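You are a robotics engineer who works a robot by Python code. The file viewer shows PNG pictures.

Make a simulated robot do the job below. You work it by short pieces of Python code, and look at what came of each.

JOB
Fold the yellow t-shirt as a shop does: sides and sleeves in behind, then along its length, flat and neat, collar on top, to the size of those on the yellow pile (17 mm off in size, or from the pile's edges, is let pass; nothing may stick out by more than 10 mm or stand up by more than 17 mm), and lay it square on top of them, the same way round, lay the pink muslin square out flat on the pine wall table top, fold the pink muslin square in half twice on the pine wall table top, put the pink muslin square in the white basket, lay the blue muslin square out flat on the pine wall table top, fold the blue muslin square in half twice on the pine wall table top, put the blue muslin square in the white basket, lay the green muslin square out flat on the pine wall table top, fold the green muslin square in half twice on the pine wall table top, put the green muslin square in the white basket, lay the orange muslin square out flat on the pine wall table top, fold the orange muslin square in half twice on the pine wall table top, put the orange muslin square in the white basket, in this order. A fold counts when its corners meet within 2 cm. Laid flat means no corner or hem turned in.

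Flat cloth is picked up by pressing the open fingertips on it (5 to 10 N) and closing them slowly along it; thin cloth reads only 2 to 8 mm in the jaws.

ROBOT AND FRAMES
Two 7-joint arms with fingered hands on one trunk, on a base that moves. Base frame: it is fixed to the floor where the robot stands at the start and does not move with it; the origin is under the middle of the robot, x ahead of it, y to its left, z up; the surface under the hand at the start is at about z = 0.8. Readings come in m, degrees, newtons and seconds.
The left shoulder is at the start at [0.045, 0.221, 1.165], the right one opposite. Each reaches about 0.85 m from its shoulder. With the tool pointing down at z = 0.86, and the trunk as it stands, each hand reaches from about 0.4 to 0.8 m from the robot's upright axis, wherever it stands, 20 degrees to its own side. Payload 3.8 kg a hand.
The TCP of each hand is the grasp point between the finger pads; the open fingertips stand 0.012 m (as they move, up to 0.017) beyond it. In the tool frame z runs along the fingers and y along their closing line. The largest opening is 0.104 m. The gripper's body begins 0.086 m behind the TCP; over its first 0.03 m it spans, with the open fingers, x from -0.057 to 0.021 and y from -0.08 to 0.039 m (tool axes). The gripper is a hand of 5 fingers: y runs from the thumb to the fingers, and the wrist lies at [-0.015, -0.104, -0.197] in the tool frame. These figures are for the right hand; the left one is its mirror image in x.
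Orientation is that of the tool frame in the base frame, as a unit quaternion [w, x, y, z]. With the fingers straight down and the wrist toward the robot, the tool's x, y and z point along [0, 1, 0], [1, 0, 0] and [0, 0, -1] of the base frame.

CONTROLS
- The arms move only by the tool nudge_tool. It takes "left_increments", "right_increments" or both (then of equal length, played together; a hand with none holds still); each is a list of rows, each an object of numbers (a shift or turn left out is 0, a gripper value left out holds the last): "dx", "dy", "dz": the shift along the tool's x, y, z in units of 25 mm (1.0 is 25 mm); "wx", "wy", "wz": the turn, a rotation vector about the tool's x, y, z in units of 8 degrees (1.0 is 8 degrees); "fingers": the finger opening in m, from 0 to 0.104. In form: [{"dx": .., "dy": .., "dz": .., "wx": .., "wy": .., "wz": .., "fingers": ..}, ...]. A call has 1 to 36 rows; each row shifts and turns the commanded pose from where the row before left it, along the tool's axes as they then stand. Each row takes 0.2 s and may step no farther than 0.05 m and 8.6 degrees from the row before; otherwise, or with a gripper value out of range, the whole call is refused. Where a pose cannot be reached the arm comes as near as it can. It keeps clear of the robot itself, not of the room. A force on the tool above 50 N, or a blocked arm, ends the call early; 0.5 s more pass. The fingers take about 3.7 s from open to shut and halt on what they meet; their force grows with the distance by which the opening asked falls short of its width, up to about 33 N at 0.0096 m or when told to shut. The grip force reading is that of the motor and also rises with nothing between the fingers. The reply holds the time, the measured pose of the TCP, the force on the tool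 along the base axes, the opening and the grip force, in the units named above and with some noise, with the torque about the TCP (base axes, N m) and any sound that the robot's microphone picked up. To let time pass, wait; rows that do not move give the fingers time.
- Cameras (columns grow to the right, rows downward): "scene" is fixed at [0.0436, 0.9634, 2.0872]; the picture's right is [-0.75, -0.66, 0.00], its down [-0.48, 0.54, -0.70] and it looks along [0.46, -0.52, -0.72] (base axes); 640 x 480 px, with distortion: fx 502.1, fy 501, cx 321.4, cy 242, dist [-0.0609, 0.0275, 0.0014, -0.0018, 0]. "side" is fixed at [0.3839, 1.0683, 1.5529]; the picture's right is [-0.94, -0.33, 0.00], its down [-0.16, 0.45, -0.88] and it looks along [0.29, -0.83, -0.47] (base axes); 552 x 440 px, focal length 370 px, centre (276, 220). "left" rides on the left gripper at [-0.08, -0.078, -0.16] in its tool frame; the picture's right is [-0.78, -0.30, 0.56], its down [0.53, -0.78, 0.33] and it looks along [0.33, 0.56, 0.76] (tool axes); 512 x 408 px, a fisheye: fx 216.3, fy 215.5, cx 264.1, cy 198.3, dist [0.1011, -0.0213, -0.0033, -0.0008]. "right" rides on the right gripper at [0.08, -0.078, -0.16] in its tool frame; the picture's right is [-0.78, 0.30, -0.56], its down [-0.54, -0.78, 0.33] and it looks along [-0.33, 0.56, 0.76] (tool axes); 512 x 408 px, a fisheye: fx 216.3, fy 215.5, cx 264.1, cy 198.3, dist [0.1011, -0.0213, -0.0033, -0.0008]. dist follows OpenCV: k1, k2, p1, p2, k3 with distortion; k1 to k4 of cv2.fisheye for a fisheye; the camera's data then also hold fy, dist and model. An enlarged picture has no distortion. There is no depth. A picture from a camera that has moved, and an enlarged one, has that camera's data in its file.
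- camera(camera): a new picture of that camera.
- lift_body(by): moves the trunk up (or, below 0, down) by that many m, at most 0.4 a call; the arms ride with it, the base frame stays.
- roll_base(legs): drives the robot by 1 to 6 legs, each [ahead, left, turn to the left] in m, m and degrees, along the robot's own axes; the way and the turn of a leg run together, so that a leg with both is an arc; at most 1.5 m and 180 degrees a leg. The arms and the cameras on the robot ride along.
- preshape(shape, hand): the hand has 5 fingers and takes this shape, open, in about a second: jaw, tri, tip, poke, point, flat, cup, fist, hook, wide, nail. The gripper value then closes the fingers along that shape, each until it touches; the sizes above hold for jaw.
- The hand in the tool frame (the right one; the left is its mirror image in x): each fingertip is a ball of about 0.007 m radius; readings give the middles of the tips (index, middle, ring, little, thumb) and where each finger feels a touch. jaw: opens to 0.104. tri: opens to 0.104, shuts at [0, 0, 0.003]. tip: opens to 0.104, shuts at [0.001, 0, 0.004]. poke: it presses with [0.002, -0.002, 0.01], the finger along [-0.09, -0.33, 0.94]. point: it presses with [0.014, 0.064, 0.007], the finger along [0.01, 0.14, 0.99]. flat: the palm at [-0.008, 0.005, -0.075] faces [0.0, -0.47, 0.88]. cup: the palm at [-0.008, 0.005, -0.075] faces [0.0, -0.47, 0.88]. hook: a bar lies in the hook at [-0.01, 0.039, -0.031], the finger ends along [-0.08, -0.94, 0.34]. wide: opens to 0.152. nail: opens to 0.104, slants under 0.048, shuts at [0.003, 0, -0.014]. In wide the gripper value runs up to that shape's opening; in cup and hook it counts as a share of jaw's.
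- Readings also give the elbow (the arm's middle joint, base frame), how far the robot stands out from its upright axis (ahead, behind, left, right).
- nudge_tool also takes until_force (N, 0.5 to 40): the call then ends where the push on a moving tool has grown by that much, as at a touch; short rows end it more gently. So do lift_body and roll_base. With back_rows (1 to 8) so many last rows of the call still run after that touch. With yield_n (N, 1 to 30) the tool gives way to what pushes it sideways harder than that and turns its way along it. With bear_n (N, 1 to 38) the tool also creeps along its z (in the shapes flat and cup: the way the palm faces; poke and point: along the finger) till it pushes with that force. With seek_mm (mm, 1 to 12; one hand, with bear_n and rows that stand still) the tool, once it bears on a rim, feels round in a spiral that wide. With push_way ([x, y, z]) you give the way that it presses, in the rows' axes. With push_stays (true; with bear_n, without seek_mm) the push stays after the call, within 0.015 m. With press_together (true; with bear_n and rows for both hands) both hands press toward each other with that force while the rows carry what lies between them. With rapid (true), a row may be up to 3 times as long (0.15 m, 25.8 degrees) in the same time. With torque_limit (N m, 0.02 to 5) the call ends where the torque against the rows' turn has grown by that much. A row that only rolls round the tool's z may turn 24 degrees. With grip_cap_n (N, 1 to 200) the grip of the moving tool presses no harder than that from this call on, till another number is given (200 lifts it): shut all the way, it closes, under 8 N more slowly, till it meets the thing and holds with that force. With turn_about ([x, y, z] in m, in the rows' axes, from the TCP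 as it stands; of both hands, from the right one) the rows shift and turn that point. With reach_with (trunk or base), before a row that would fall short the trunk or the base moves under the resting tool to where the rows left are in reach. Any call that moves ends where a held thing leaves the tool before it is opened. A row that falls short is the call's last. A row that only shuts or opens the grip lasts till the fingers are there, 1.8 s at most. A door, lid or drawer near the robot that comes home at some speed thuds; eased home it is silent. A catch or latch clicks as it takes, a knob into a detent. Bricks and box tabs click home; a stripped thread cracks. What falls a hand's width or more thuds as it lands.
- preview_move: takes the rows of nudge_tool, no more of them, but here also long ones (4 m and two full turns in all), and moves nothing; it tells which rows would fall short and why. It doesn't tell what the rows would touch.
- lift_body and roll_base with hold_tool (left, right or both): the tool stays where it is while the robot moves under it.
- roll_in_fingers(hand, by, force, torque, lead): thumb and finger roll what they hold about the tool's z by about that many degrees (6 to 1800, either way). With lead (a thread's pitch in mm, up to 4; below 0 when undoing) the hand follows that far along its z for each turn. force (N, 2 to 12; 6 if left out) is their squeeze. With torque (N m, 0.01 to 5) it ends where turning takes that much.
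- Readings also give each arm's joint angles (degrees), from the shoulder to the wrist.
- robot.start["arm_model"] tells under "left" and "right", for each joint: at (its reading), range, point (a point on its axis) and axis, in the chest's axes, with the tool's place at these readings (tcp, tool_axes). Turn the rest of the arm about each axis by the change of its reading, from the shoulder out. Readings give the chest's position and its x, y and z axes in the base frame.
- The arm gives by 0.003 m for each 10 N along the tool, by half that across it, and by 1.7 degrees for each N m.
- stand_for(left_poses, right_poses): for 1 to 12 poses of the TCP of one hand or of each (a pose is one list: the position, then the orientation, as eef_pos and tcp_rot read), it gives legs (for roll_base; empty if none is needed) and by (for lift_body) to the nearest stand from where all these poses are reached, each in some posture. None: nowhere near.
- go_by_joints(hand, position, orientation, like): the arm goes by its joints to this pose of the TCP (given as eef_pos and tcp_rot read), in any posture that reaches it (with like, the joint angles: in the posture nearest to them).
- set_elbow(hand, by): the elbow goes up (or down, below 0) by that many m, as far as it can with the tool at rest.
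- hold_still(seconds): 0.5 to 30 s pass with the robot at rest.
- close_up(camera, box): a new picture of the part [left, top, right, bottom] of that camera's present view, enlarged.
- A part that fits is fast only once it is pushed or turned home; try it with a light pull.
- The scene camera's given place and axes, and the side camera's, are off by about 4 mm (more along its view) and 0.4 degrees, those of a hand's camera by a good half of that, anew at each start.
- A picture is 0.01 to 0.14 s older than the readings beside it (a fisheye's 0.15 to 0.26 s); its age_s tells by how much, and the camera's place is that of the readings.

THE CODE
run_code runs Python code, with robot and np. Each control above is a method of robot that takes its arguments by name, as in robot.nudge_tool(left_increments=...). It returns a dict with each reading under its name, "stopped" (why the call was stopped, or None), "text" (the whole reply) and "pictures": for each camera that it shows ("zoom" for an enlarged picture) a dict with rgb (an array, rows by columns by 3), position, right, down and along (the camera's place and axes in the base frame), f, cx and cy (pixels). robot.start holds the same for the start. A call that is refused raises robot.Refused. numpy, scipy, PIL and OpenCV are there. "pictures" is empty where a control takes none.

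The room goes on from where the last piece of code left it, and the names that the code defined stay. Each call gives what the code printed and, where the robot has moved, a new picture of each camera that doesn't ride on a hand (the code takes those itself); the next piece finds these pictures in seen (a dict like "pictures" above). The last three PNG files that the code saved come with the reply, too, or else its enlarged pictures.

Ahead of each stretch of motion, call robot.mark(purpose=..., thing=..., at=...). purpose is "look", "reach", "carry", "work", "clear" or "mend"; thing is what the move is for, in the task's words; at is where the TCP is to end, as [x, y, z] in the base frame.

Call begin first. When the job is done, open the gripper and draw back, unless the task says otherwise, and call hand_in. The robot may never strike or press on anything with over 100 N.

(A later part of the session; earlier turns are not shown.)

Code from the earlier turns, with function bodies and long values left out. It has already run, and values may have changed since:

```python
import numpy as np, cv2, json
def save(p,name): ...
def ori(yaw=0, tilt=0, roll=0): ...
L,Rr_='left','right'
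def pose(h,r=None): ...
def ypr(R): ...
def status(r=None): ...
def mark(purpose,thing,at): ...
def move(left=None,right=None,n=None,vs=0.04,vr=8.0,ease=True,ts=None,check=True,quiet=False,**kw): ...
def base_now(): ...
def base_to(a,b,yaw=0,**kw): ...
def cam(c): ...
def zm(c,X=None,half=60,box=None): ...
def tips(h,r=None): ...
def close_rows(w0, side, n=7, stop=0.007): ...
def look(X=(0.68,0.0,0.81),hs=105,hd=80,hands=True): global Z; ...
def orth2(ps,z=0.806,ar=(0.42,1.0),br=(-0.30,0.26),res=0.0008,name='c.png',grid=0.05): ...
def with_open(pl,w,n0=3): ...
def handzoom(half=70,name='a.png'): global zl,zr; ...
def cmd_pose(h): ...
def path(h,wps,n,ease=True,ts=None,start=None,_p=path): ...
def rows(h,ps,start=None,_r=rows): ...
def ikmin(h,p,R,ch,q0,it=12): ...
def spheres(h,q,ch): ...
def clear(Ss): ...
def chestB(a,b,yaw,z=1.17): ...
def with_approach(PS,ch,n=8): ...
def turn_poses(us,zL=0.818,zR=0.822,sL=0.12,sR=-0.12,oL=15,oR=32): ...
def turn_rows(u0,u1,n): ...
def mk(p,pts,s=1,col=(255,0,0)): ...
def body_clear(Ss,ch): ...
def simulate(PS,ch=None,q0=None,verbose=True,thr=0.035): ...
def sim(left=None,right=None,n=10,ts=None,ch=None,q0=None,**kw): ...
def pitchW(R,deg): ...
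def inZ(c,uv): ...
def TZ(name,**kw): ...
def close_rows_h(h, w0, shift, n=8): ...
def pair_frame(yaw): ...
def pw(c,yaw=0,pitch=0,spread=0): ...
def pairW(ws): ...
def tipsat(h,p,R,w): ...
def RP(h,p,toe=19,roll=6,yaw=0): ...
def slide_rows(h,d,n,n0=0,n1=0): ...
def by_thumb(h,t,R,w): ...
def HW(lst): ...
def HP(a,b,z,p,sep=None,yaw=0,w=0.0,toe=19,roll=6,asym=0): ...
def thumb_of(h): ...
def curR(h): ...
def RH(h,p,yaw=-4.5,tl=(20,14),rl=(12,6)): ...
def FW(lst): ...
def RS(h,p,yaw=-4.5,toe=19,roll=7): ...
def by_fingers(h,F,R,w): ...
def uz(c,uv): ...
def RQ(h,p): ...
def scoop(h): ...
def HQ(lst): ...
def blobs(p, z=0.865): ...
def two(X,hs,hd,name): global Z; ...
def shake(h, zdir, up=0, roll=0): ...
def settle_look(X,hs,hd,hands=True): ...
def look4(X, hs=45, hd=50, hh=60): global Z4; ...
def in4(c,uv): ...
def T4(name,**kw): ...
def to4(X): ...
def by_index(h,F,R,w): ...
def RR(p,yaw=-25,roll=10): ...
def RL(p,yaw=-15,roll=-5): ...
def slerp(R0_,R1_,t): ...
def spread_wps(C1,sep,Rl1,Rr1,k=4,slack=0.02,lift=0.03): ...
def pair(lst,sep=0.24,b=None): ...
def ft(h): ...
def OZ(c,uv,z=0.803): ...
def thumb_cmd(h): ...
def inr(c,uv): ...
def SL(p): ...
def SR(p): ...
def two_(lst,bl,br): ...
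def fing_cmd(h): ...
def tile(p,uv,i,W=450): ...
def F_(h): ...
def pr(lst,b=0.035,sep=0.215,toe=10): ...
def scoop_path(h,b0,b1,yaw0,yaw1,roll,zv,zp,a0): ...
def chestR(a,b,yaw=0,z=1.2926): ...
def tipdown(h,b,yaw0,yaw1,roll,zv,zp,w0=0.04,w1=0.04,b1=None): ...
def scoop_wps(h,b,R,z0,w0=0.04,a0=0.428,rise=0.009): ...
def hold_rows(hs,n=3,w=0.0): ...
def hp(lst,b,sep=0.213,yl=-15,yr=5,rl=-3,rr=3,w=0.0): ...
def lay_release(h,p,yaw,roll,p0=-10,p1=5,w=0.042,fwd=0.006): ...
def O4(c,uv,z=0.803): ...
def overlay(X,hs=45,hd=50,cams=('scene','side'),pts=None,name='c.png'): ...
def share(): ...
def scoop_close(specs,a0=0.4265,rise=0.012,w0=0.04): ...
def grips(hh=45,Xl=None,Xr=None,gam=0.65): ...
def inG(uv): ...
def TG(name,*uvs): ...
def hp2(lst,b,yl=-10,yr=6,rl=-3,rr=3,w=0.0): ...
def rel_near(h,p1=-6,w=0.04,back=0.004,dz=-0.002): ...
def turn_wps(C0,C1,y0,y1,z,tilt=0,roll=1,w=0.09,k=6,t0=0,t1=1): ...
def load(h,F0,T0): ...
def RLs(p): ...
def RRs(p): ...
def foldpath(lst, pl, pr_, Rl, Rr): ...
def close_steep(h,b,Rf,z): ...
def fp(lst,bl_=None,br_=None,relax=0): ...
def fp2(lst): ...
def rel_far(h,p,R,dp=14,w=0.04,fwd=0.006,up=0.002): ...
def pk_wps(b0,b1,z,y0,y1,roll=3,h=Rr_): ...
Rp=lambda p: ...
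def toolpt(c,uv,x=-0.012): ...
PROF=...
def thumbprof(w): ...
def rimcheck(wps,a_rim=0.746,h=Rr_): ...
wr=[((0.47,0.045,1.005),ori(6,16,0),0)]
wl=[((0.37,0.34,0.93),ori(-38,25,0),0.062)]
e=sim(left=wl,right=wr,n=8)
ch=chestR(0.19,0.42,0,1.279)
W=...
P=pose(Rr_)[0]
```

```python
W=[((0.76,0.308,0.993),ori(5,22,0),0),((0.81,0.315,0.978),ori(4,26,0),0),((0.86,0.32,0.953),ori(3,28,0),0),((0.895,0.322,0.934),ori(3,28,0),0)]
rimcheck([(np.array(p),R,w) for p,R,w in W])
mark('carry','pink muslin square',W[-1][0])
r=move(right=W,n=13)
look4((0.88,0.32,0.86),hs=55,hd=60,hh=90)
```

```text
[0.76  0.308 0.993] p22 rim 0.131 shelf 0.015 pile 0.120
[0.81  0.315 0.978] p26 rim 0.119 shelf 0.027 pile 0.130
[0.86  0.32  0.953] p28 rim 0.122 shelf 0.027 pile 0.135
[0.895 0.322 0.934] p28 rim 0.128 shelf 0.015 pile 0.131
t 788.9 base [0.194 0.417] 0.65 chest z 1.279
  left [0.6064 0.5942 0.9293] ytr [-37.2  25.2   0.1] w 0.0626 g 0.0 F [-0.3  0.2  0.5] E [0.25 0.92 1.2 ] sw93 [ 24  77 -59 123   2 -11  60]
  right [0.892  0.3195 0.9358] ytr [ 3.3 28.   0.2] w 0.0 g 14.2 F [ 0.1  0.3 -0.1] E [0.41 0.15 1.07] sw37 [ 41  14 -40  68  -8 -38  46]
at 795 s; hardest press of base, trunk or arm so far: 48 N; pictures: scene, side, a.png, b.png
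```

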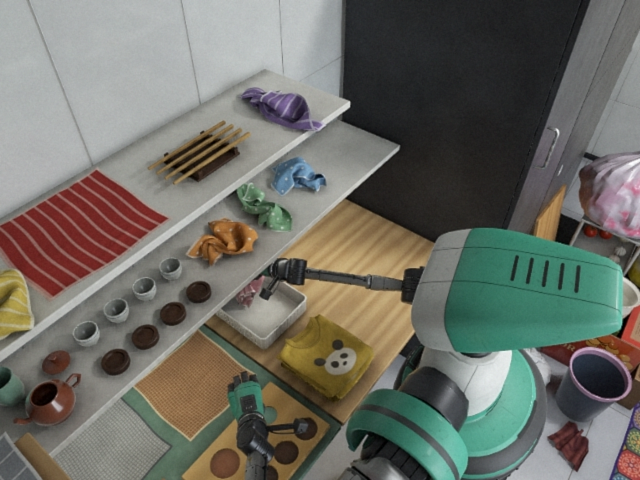

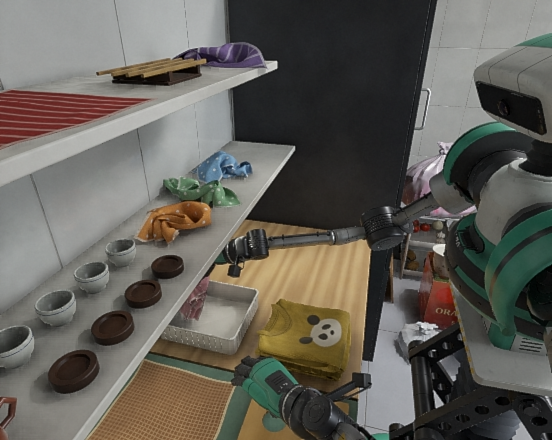

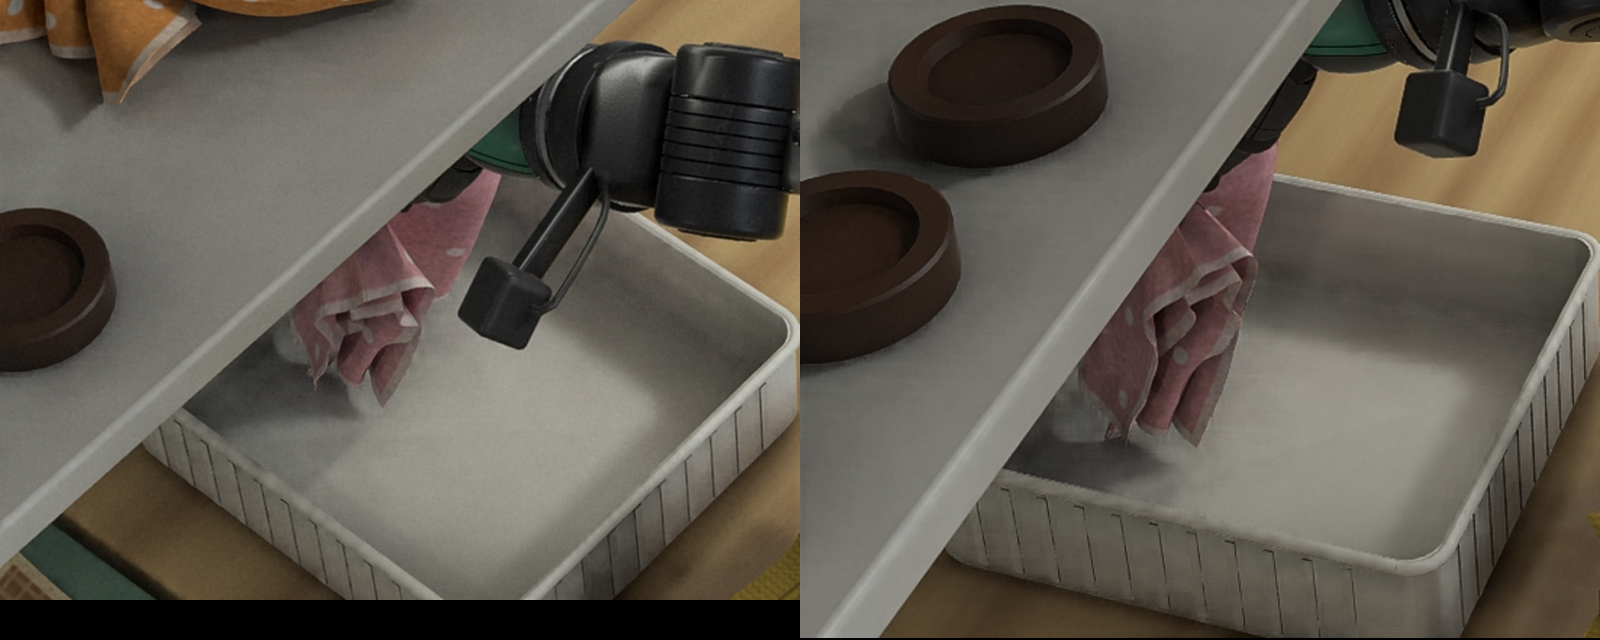

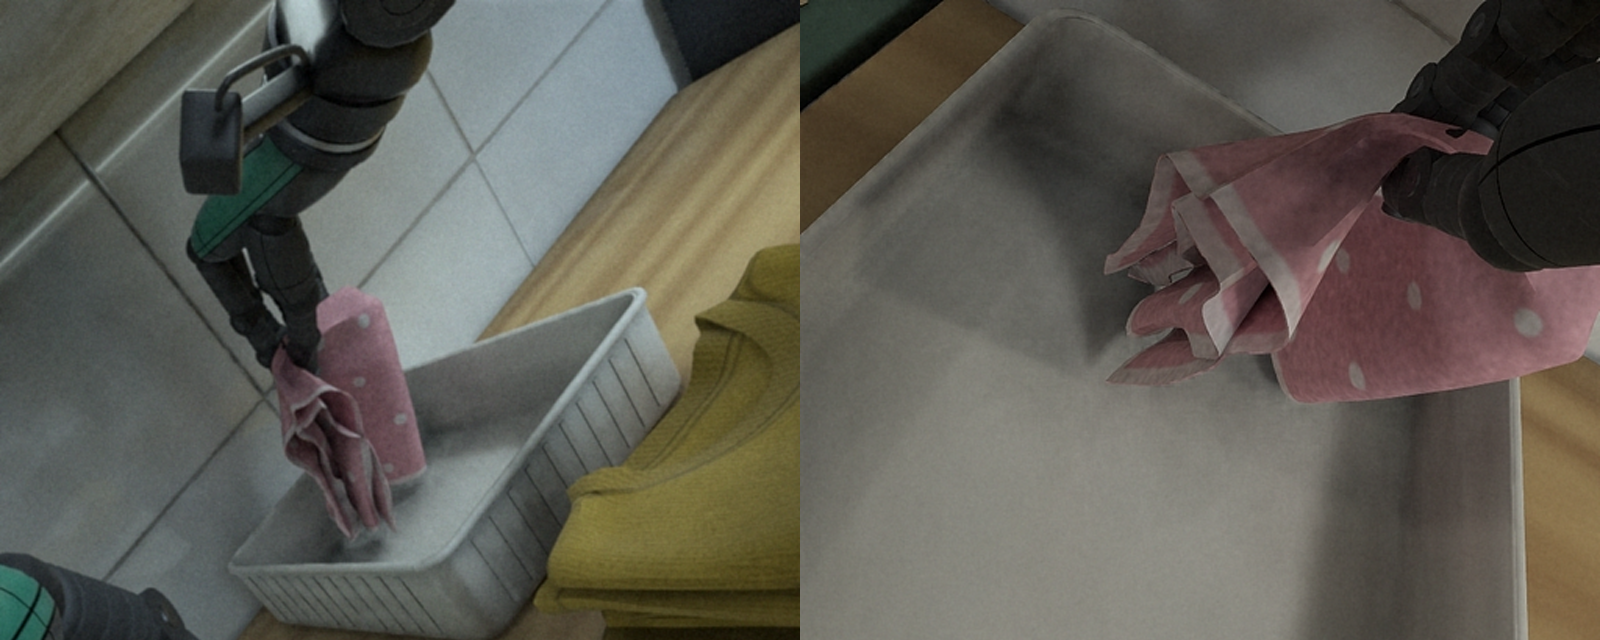

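```python
P=pose(Rr_)[0]
for nm,kw in(('C',dict(scene=(315,390),side=(1125,442),right=(1104,272))),('A',dict(scene=(384,408),side=(1198,448),right=(1106,381),left=(395,533))),('Bf',dict(scene=(358,385),side=(1165,430),right=(1126,333))),('Dtip',dict(side=(1105,440),right=(1130,273))),('farR',dict(right=(1295,402),left=(425,470))),('foldL',dict(scene=(432,285),side=(1253,255),right=(1303,305)))): print((T4(nm,**kw)-P).round(3))
rimcheck([(np.array((a,0.32,z)),ori(3,p,0),0) for a,z,p in((0.915,0.927,30),(0.92,0.925,32),(0.925,0.925,34))])
```

```text
C [0.899  0.3616 0.8263] [array([0.6, 0.6]), array([0.9, 0.8]), array([ 1.4, -1.6])]
[ 0.007  0.042 -0.11 ]
A [0.8775 0.3425 0.8105] [array([1.7, 0.7]), array([0.1, 1.1]), array([2. , 0.5]), array([-1.2,  0.3])]
[-0.015  0.023 -0.125]
Bf [0.8889 0.3459 0.8209] [array([0.9, 1.3]), array([1.4, 1. ]), array([ 2.5, -3.2])]
[-0.003  0.026 -0.115]
Dtip [0.9136 0.3518 0.8136] [array([2.5, 2.3]), array([ 2.7, -3.2])]
[ 0.022  0.032 -0.122]
farR [0.8976 0.2794 0.811 ] [array([1. , 1.6]), array([-0.7,  0.6])]
[ 0.006 -0.04  -0.125]
foldL [0.8453 0.3349 0.9157] [array([-1.6, -2.1]), array([ 0.7, -0.6]), array([-3.6,  3.6])]
[-0.047  0.015 -0.02 ]
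[0.915 0.32  0.927] p30 rim 0.122 shelf 0.020 pile 0.127
[0.92  0.32  0.925] p32 rim 0.117 shelf 0.028 pile 0.122
[0.925 0.32  0.925] p34 rim 0.115 shelf 0.035 pile 0.119
at 795 s; hardest press of base, trunk or arm so far: 48 N; pictures: none, as the robot has not moved
```

```python
W=[((0.912,0.338,0.934),ori(3,30,0),0),((0.925,0.35,0.933),ori(3,33,0),0),((0.915,0.347,0.925),ori(3,33,0),0),((0.89,0.339,0.912),ori(3,32,0),0),((0.865,0.331,0.892),ori(3,31,0),0)]
rimcheck([(np.array(p),R,w) for p,R,w in W])
mark('carry','pink muslin square',W[-1][0])
r=move(right=W,n=13)
look4((0.88,0.33,0.84),hs=50,hd=55,hh=90)
```

```text
[0.912 0.338 0.934] p30 rim 0.128 shelf 0.014 pile 0.132
[0.925 0.35  0.933] p33 rim 0.124 shelf 0.023 pile 0.129
[0.915 0.347 0.925] p33 rim 0.113 shelf 0.033 pile 0.117
[0.89  0.339 0.912] p32 rim 0.096 shelf 0.052 pile 0.097
[0.865 0.331 0.892] p31 rim 0.077 shelf 0.078 pile 0.073
t 799.6 base [0.194 0.417] 0.65 chest z 1.279
  left [0.6063 0.5941 0.9294] ytr [-37.2  25.2   0.1] w 0.0626 g 0.1 F [-0.2  0.2  0.2] E [0.25 0.92 1.2 ] sw93 [ 24  77 -59 123   2 -11  60]
  right [0.866  0.3315 0.8917] ytr [ 2.6 31.5 -0.2] w 0.0 g 13.7 F [ 0.2 -0.   0. ] E [0.38 0.16 1.04] sw31 [ 33  11 -37  68 -24 -33  56]
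at 804 s; hardest press of base, trunk or arm so far: 48 N; pictures: scene, side, a.png, b.png
```

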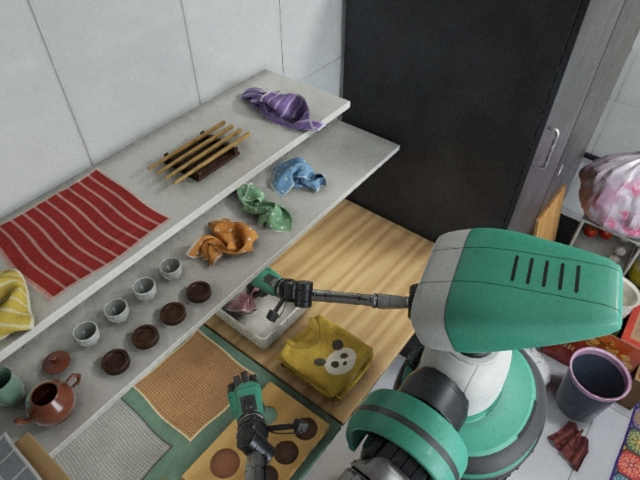

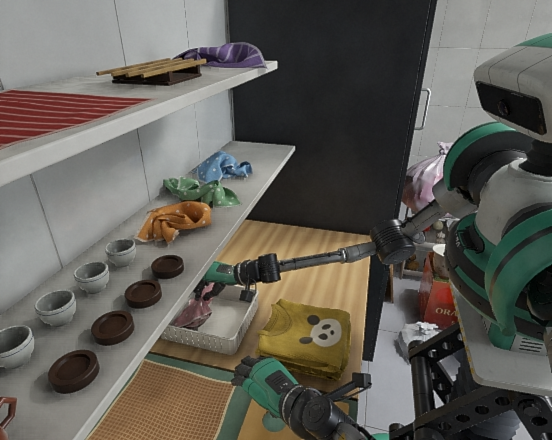

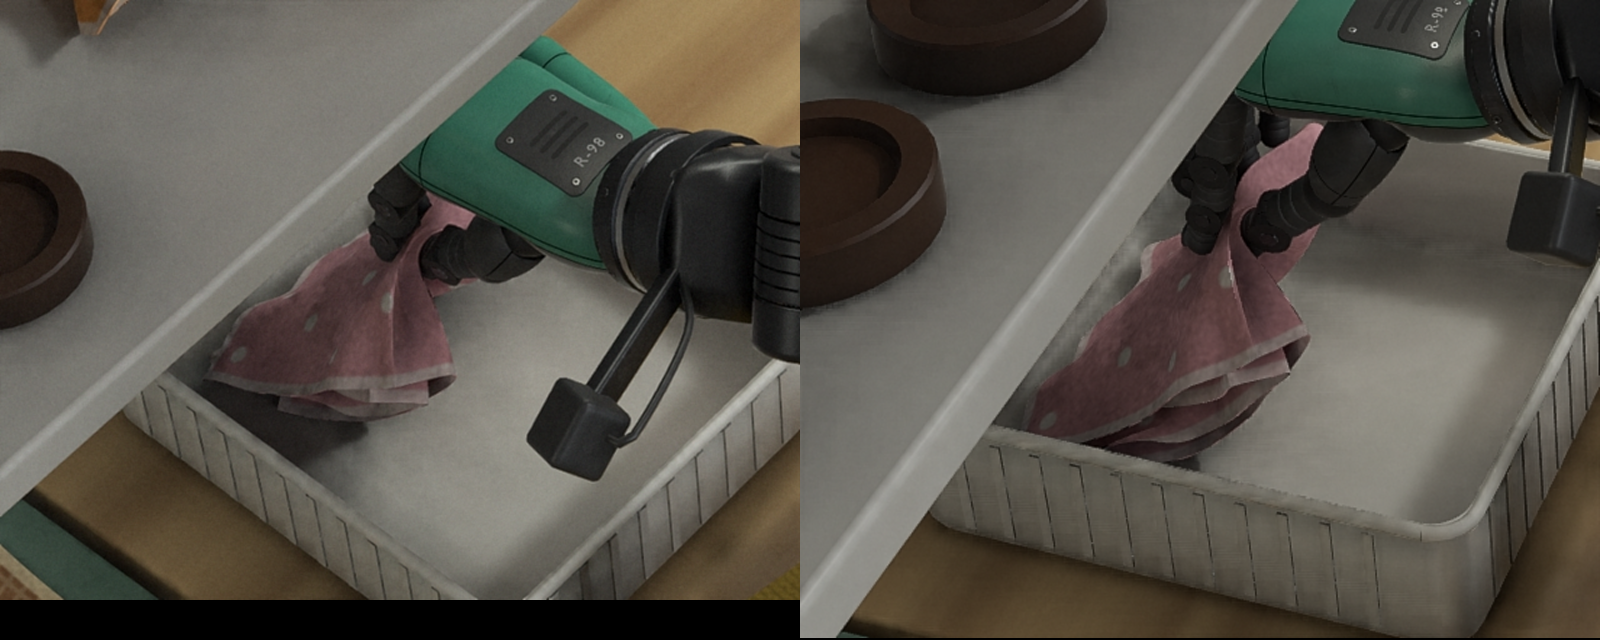

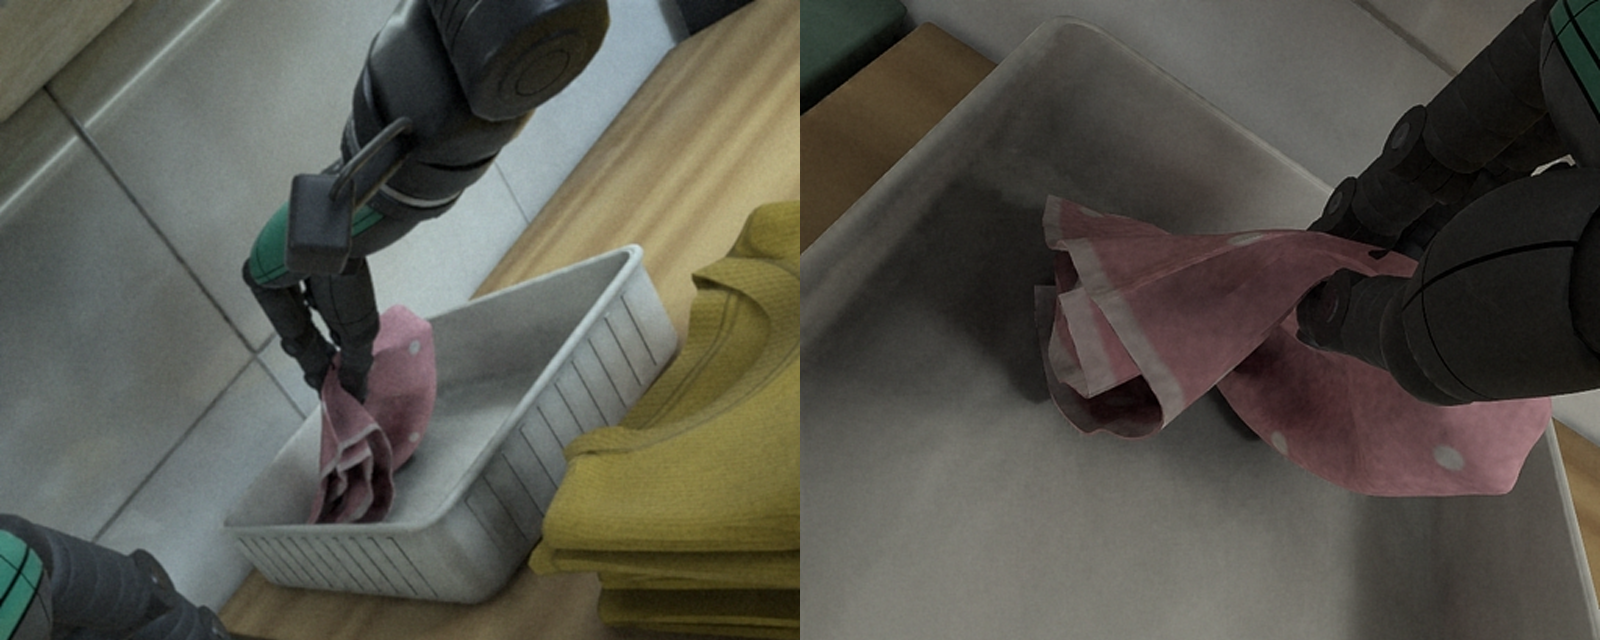

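```python
W=[((0.843,0.321,0.870),ori(3,28,0),0),((0.828,0.312,0.850),ori(3,25,0),0),((0.820,0.305,0.836),ori(3,22,0),0)]
rimcheck([(np.array(p),R,w) for p,R,w in W])
mark('carry','pink muslin square',W[-1][0])
r=move(right=W,n=8)
look4((0.86,0.33,0.82),hs=50,hd=55,hh=100)
```

```text
[0.843 0.321 0.87 ] p28 rim 0.049 shelf 0.097 pile 0.051
[0.828 0.312 0.85 ] p25 rim 0.028 shelf 0.110 pile 0.034
[0.82  0.305 0.836] p22 rim 0.017 shelf 0.115 pile 0.025
t 805.6 base [0.194 0.417] 0.65 chest z 1.279
  left [0.6063 0.5941 0.9294] ytr [-37.2  25.2   0.1] w 0.0626 g 0.1 F [-0.3  0.2  0.4] E [0.25 0.92 1.2 ] sw93 [ 24  77 -59 123   2 -11  60]
  right [0.8197 0.3053 0.8358] ytr [ 3.3 21.7  0.2] w 0.0 g 13.7 F [ 0.1  0.2 -0.3] E [0.36 0.13 1.04] sw37 [ 29  18 -41  73 -11 -37  51]
at 806 s; hardest press of base, trunk or arm so far: 48 N; pictures: scene, side, a.png, b.png
```

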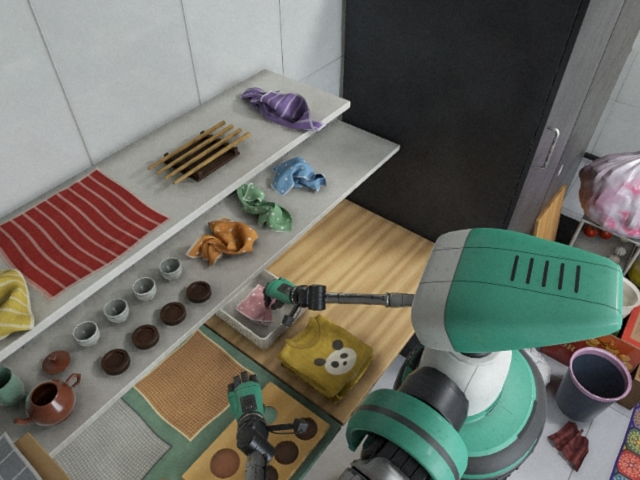

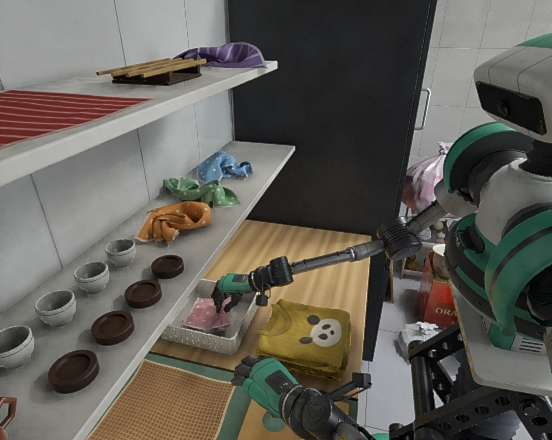

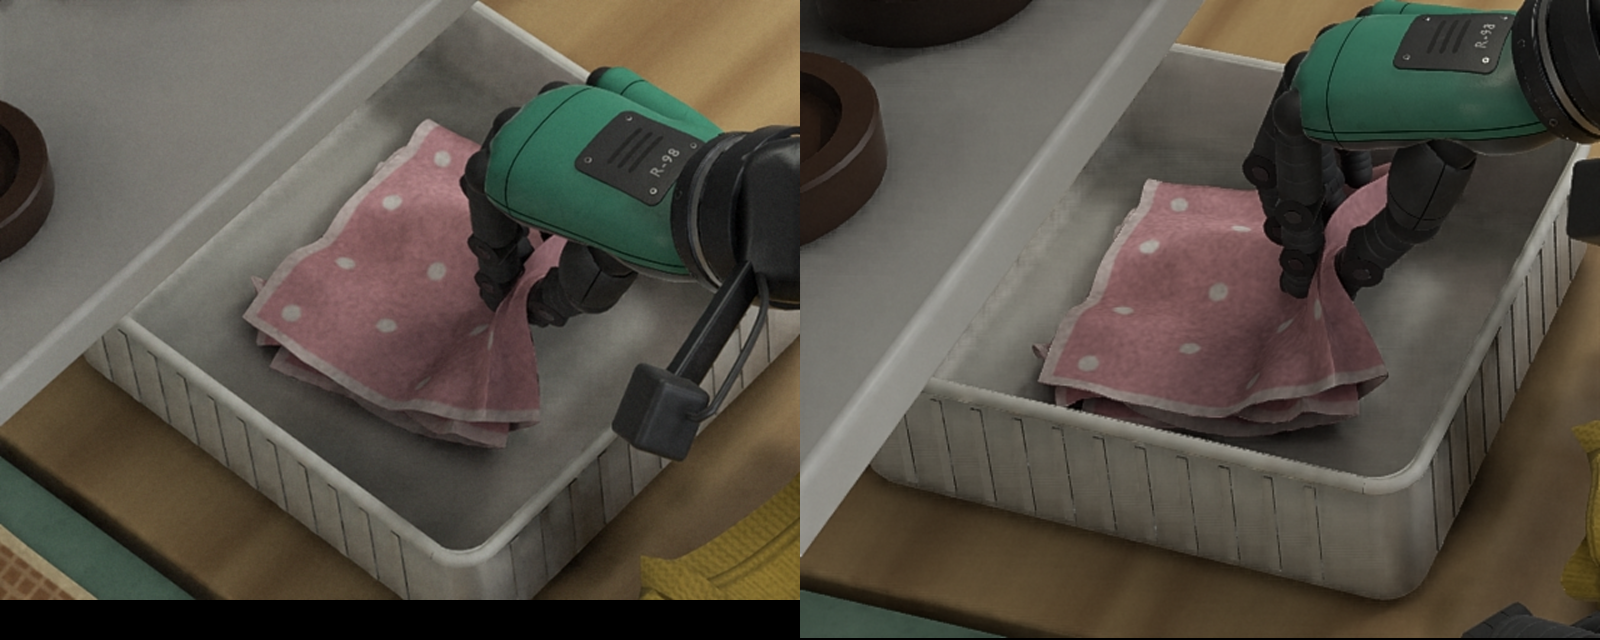

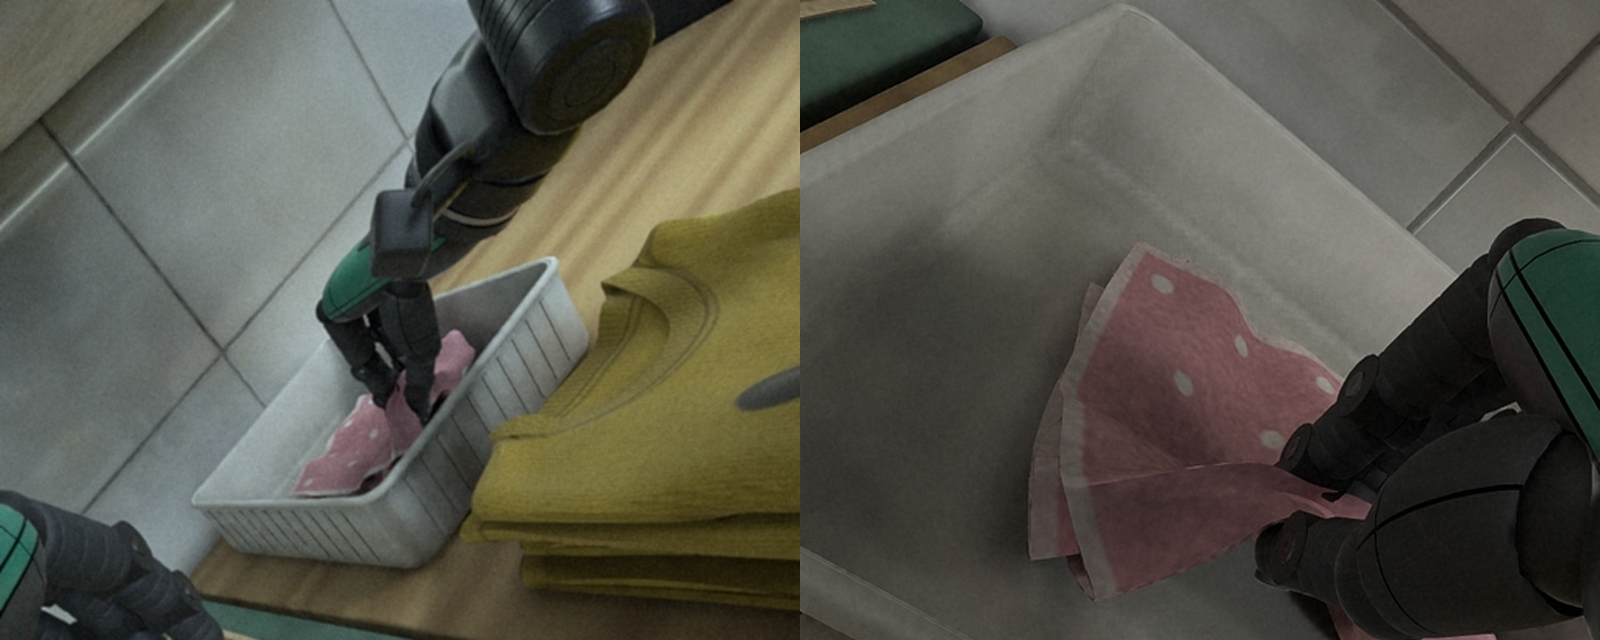

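```python
C=T4('C',scene=(244,318),side=(1039,380),right=(1138,241))
A=T4('A',scene=(272,365),right=(1090,281))
C_=T4('C',scene=(244,318),right=(1138,241))
print(np.linalg.norm(C_-A),C_-A)
O4('scene',(256,345),0.812); T4('Dtip',scene=(252,279),side=(1034,346)); T4('farR',scene=(428,120),side=(1147,180)); T4('foldL',scene=(540,420),side=(1388,375),right=(1100,600))
```

```text
C [0.9048 0.3743 0.8201] [array([-0.5,  1.4]), array([0.9, 1.4]), array([ 2.7, -0.6])]
A [0.8866 0.379  0.8089] [array([-0.1,  2.2]), array([ 2.1, -0.4])]
C [0.9046 0.3744 0.8199] [array([-0.3,  2.2]), array([ 2. , -0.2])]
0.02156192436028783 [ 0.018  -0.0046  0.011 ]
scene (256, 345) [0.8971 0.3763 0.812 ]
Dtip [0.9157 0.3581 0.8206] [array([0.2, 0.2]), array([0.2, 0. ])]
farR [0.9202 0.2516 0.8137] [array([-0.3, -0.3]), array([0.7, 0.3])]
foldL [0.7785 0.3408 0.8236] [array([1.3, 0.8]), array([0.1, 0.7]), array([ 1.6, -2.2])]
at 806 s; hardest press of base, trunk or arm so far: 48 N; pictures: none, as the robot has not moved
```

```python
W=[by_fingers(Rr_,(0.828,0.305,0.831),ori(3,18,0),0.012),by_fingers(Rr_,(0.829,0.305,0.829),ori(3,6,0),0.026),by_fingers(Rr_,(0.830,0.305,0.829),ori(3,-3,0),0.038)]
W2=[by_fingers(Rr_,(0.830,0.305,0.852),ori(3,2,0),0.038),by_fingers(Rr_,(0.822,0.305,0.89),ori(4,12,0),0.04),by_fingers(Rr_,(0.80,0.303,0.925),ori(5,22,0),0.045)]
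rimcheck(W+W2)
mark('clear','pink muslin square',W2[-1][0])
r=move(right=W,n=9,quiet=True)
look4((0.85,0.33,0.82),hs=45,hd=50,hh=100); status()
```

```text
[0.814 0.304 0.831] p18 rim 0.011 shelf 0.107 pile 0.028
[0.809 0.304 0.831] p6 rim 0.013 shelf 0.065 pile 0.052
[0.804 0.304 0.834] p-3 rim 0.012 shelf 0.034 pile 0.061
[0.804 0.304 0.855] p2 rim 0.014 shelf 0.034 pile 0.059
[0.795 0.303 0.888] p12 rim 0.028 shelf 0.059 pile 0.054
[0.771 0.3   0.918] p22 rim 0.049 shelf 0.088 pile 0.043
t 808.7 base [0.194 0.417] 0.65 chest z 1.278
  left [0.6063 0.5941 0.9295] ytr [-37.2  25.2   0.1] w 0.0626 g 0.1 F [-0.2  0.2  0.3] E [0.25 0.92 1.2 ] sw93 [ 24  77 -59 123   2 -11  60]
  right [0.8043 0.3036 0.8347] ytr [ 2.9 -2.9 -0.1] w 0.0357 g 0.0 F [0.3 0.4 0.1] E [0.42 0.14 1.07] sw41 [ 42  16 -44  64  19 -58  32]
at 809 s; hardest press of base, trunk or arm so far: 48 N; pictures: scene, side, a.png, b.png
```

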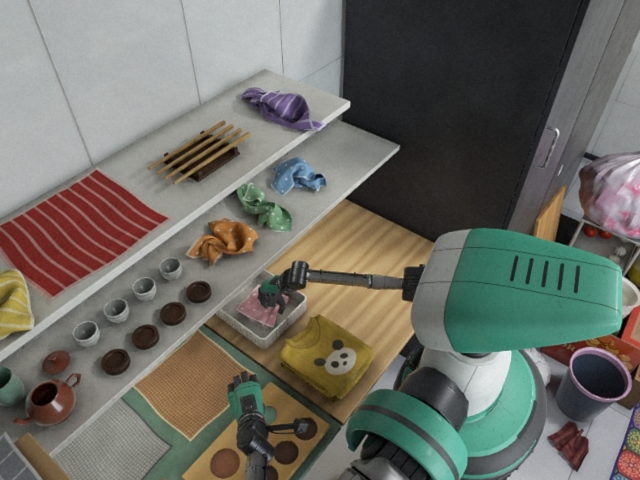

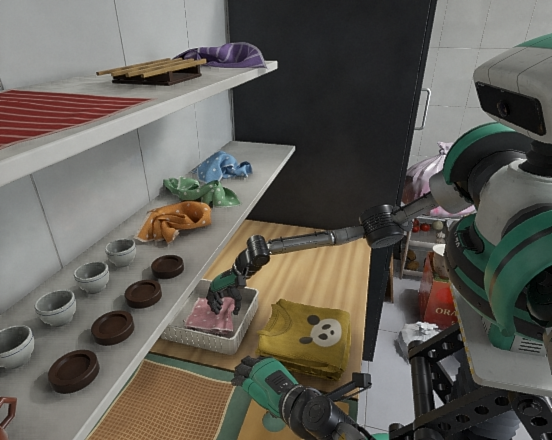

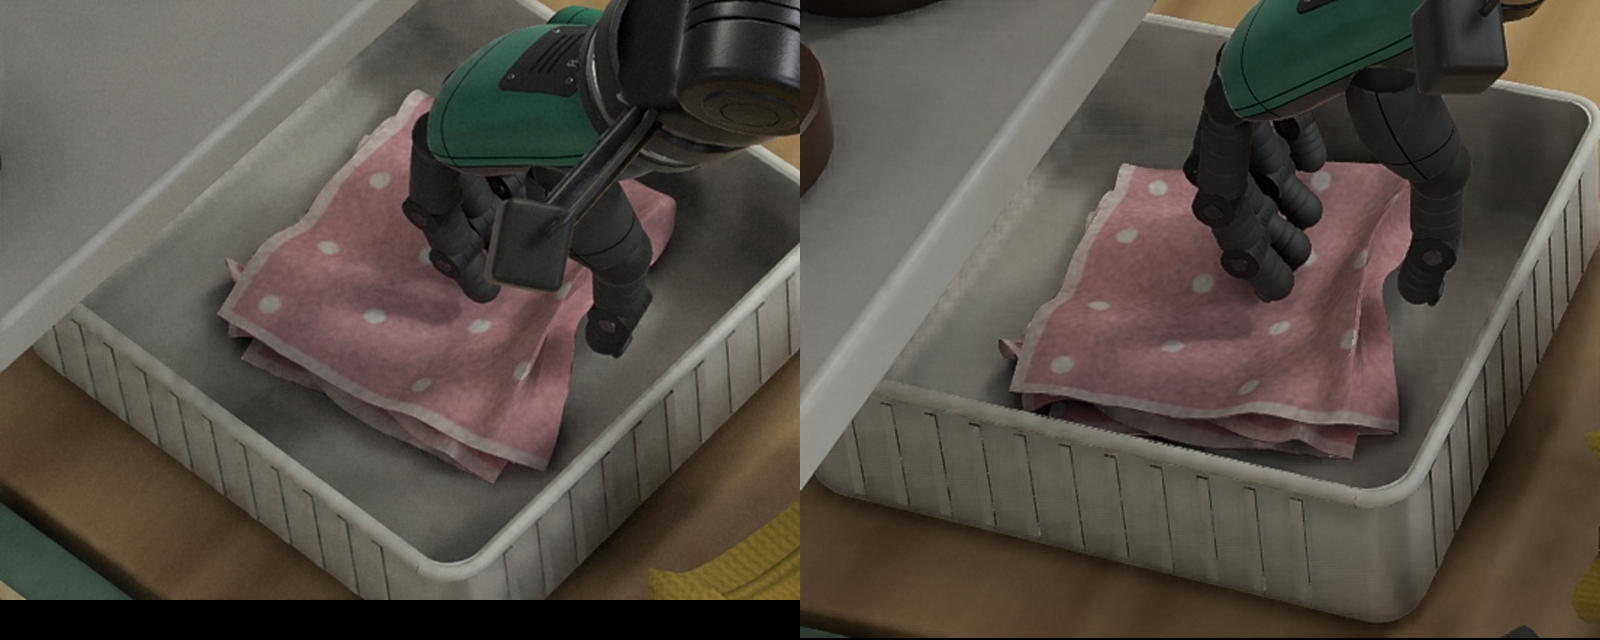

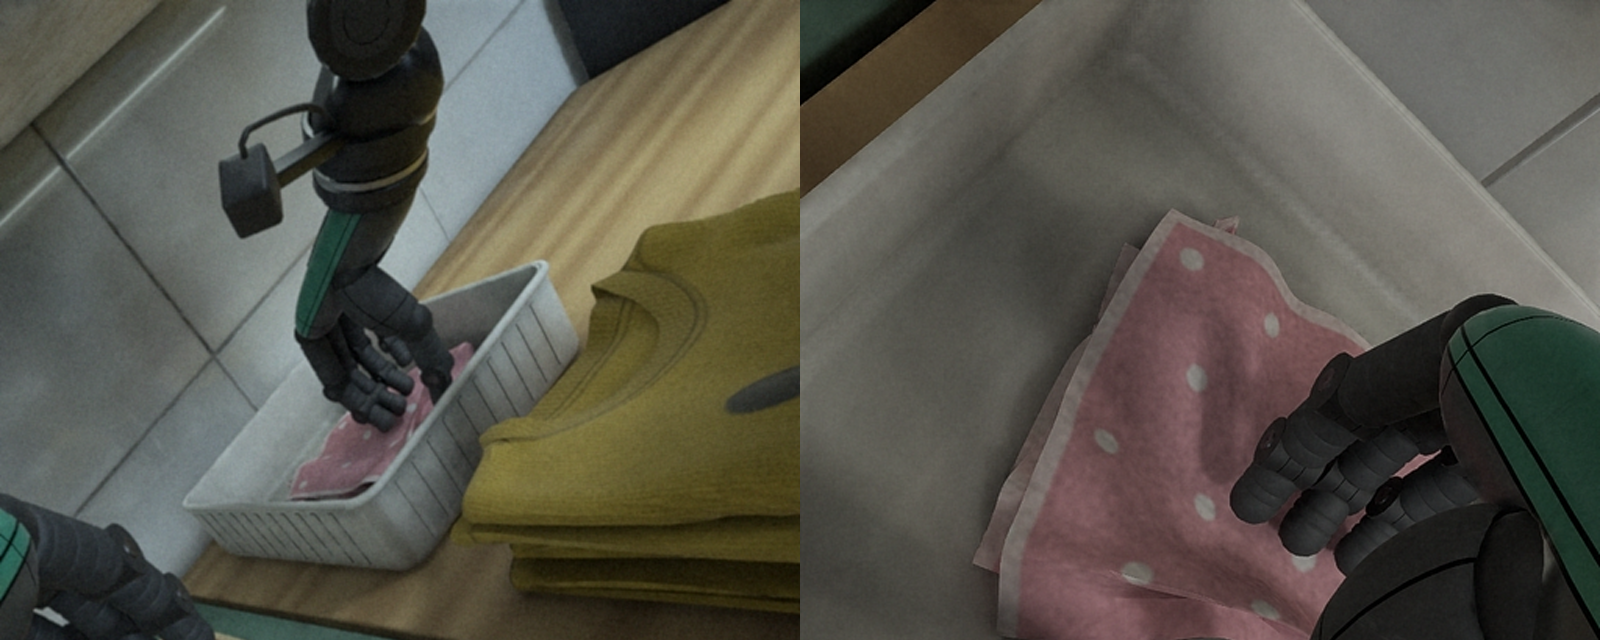

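```python
C=T4('C',scene=(218,313),side=(1010,390),right=(1171,208))
A=T4('A',scene=(241,358),right=(1126,243))
print(np.linalg.norm(C-A),C-A)
Bf=O4('scene',(228,337),0.811); Dt=T4('Dtip',scene=(226,260),side=(1000,341),right=(1238,217))
z=zm('scene',(0.895,0.37,0.815),16); save(cv2.resize(z['rgb'],None,fx=1.6,fy=1.6,interpolation=cv2.INTER_CUBIC),'a.png')
z=zm('right',(0.895,0.37,0.815),30); save(cv2.resize((255*(z['rgb']/255.)**0.7).astype(np.uint8),None,fx=1.6,fy=1.6,interpolation=cv2.INTER_CUBIC),'b.png')
z=zm('side',(0.895,0.37,0.815),16); save(cv2.resize(z['rgb'],None,fx=1.6,fy=1.6,interpolation=cv2.INTER_CUBIC),'c.png')
```

```text
C [0.9029 0.3722 0.816 ] [array([0.4, 1.2]), array([0.3, 0.1]), array([ 0.9, -0.4])]
A [0.8889 0.3767 0.8058] [array([0.4, 0.8]), array([ 0.5, -0.2])]
0.017824029460597968 [ 0.014  -0.0044  0.0101]
scene (228, 337) [0.8962 0.375  0.811 ]
Dtip [0.9158 0.3542 0.8186] [array([0.6, 0.1]), array([0.1, 0.2]), array([-0.1, -0.2])]
at 809 s; hardest press of base, trunk or arm so far: 48 N; pictures: a.png, b.png, c.png
```

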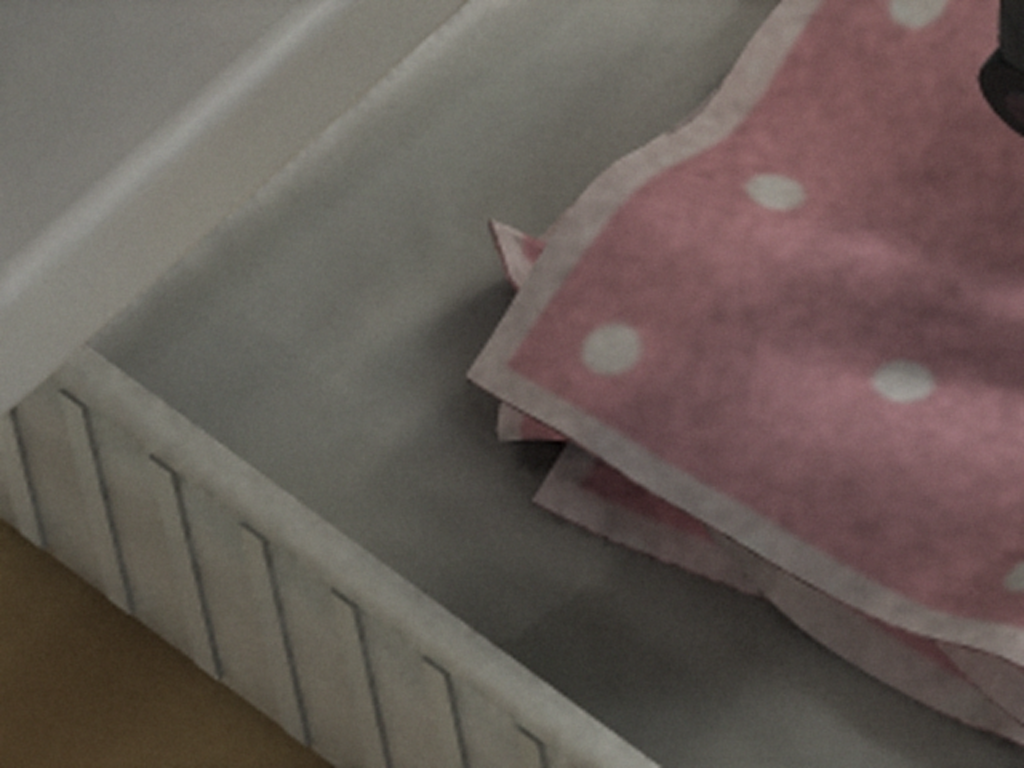

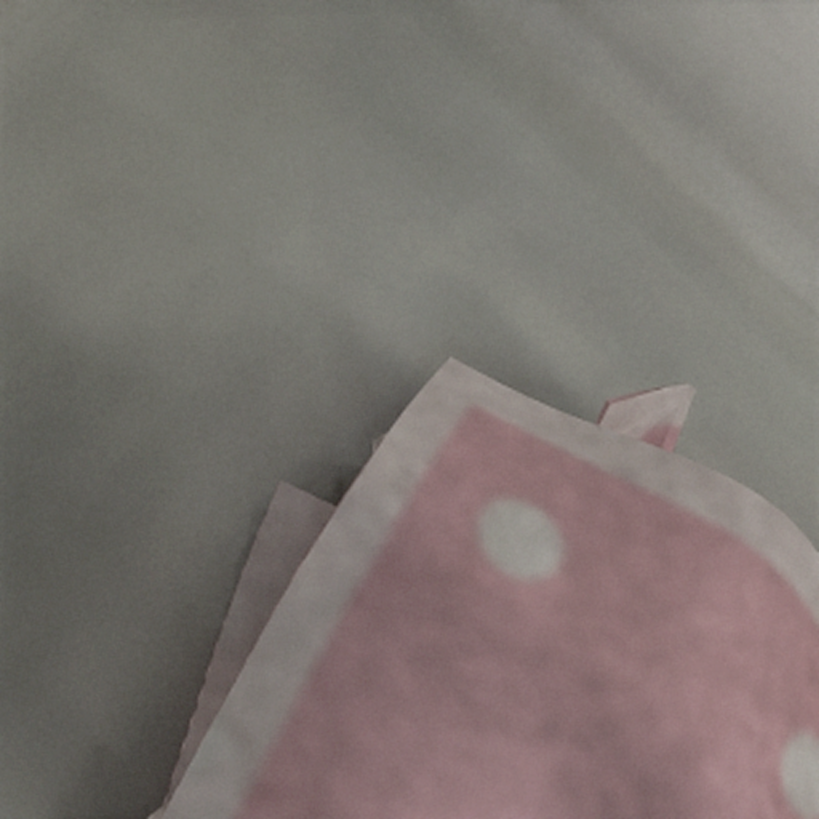

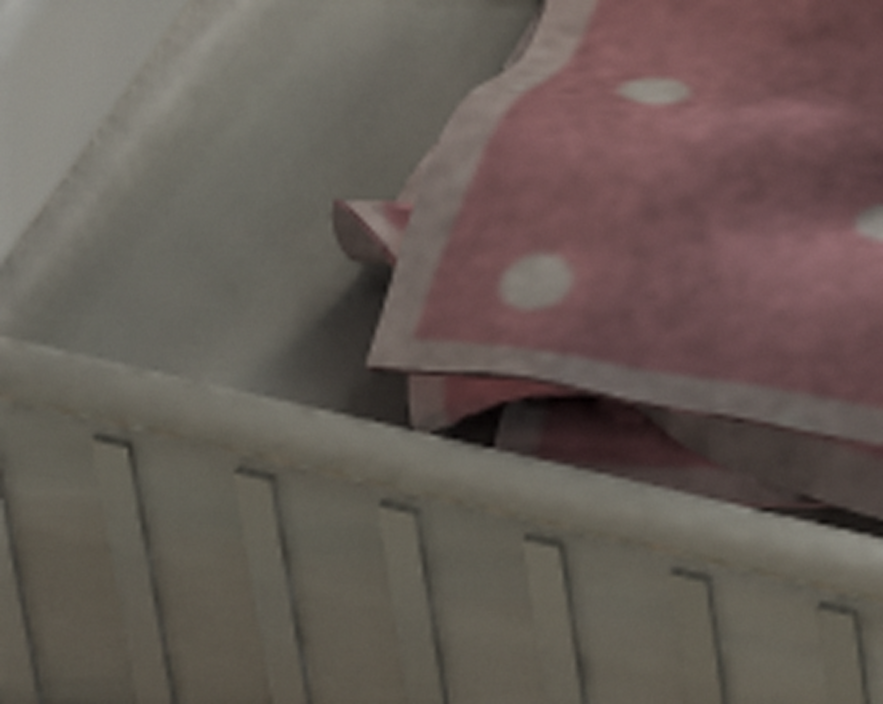

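```python
look4((0.903,0.365,0.815),hs=13,hd=13,hh=22)
im=np.hstack([cv2.resize((255*(Z4['right']['rgb']/255.)**0.65).astype(np.uint8),(800,638),interpolation=cv2.INTER_CUBIC),cv2.resize((255*(zm('right',(0.83,0.35,0.81),90)['rgb']/255.)**0.65).astype(np.uint8),(800,638),interpolation=cv2.INTER_CUBIC)]); save(im,'c.png')
```

```text
at 809 s; hardest press of base, trunk or arm so far: 48 N; pictures: a.png, b.png, c.png
```

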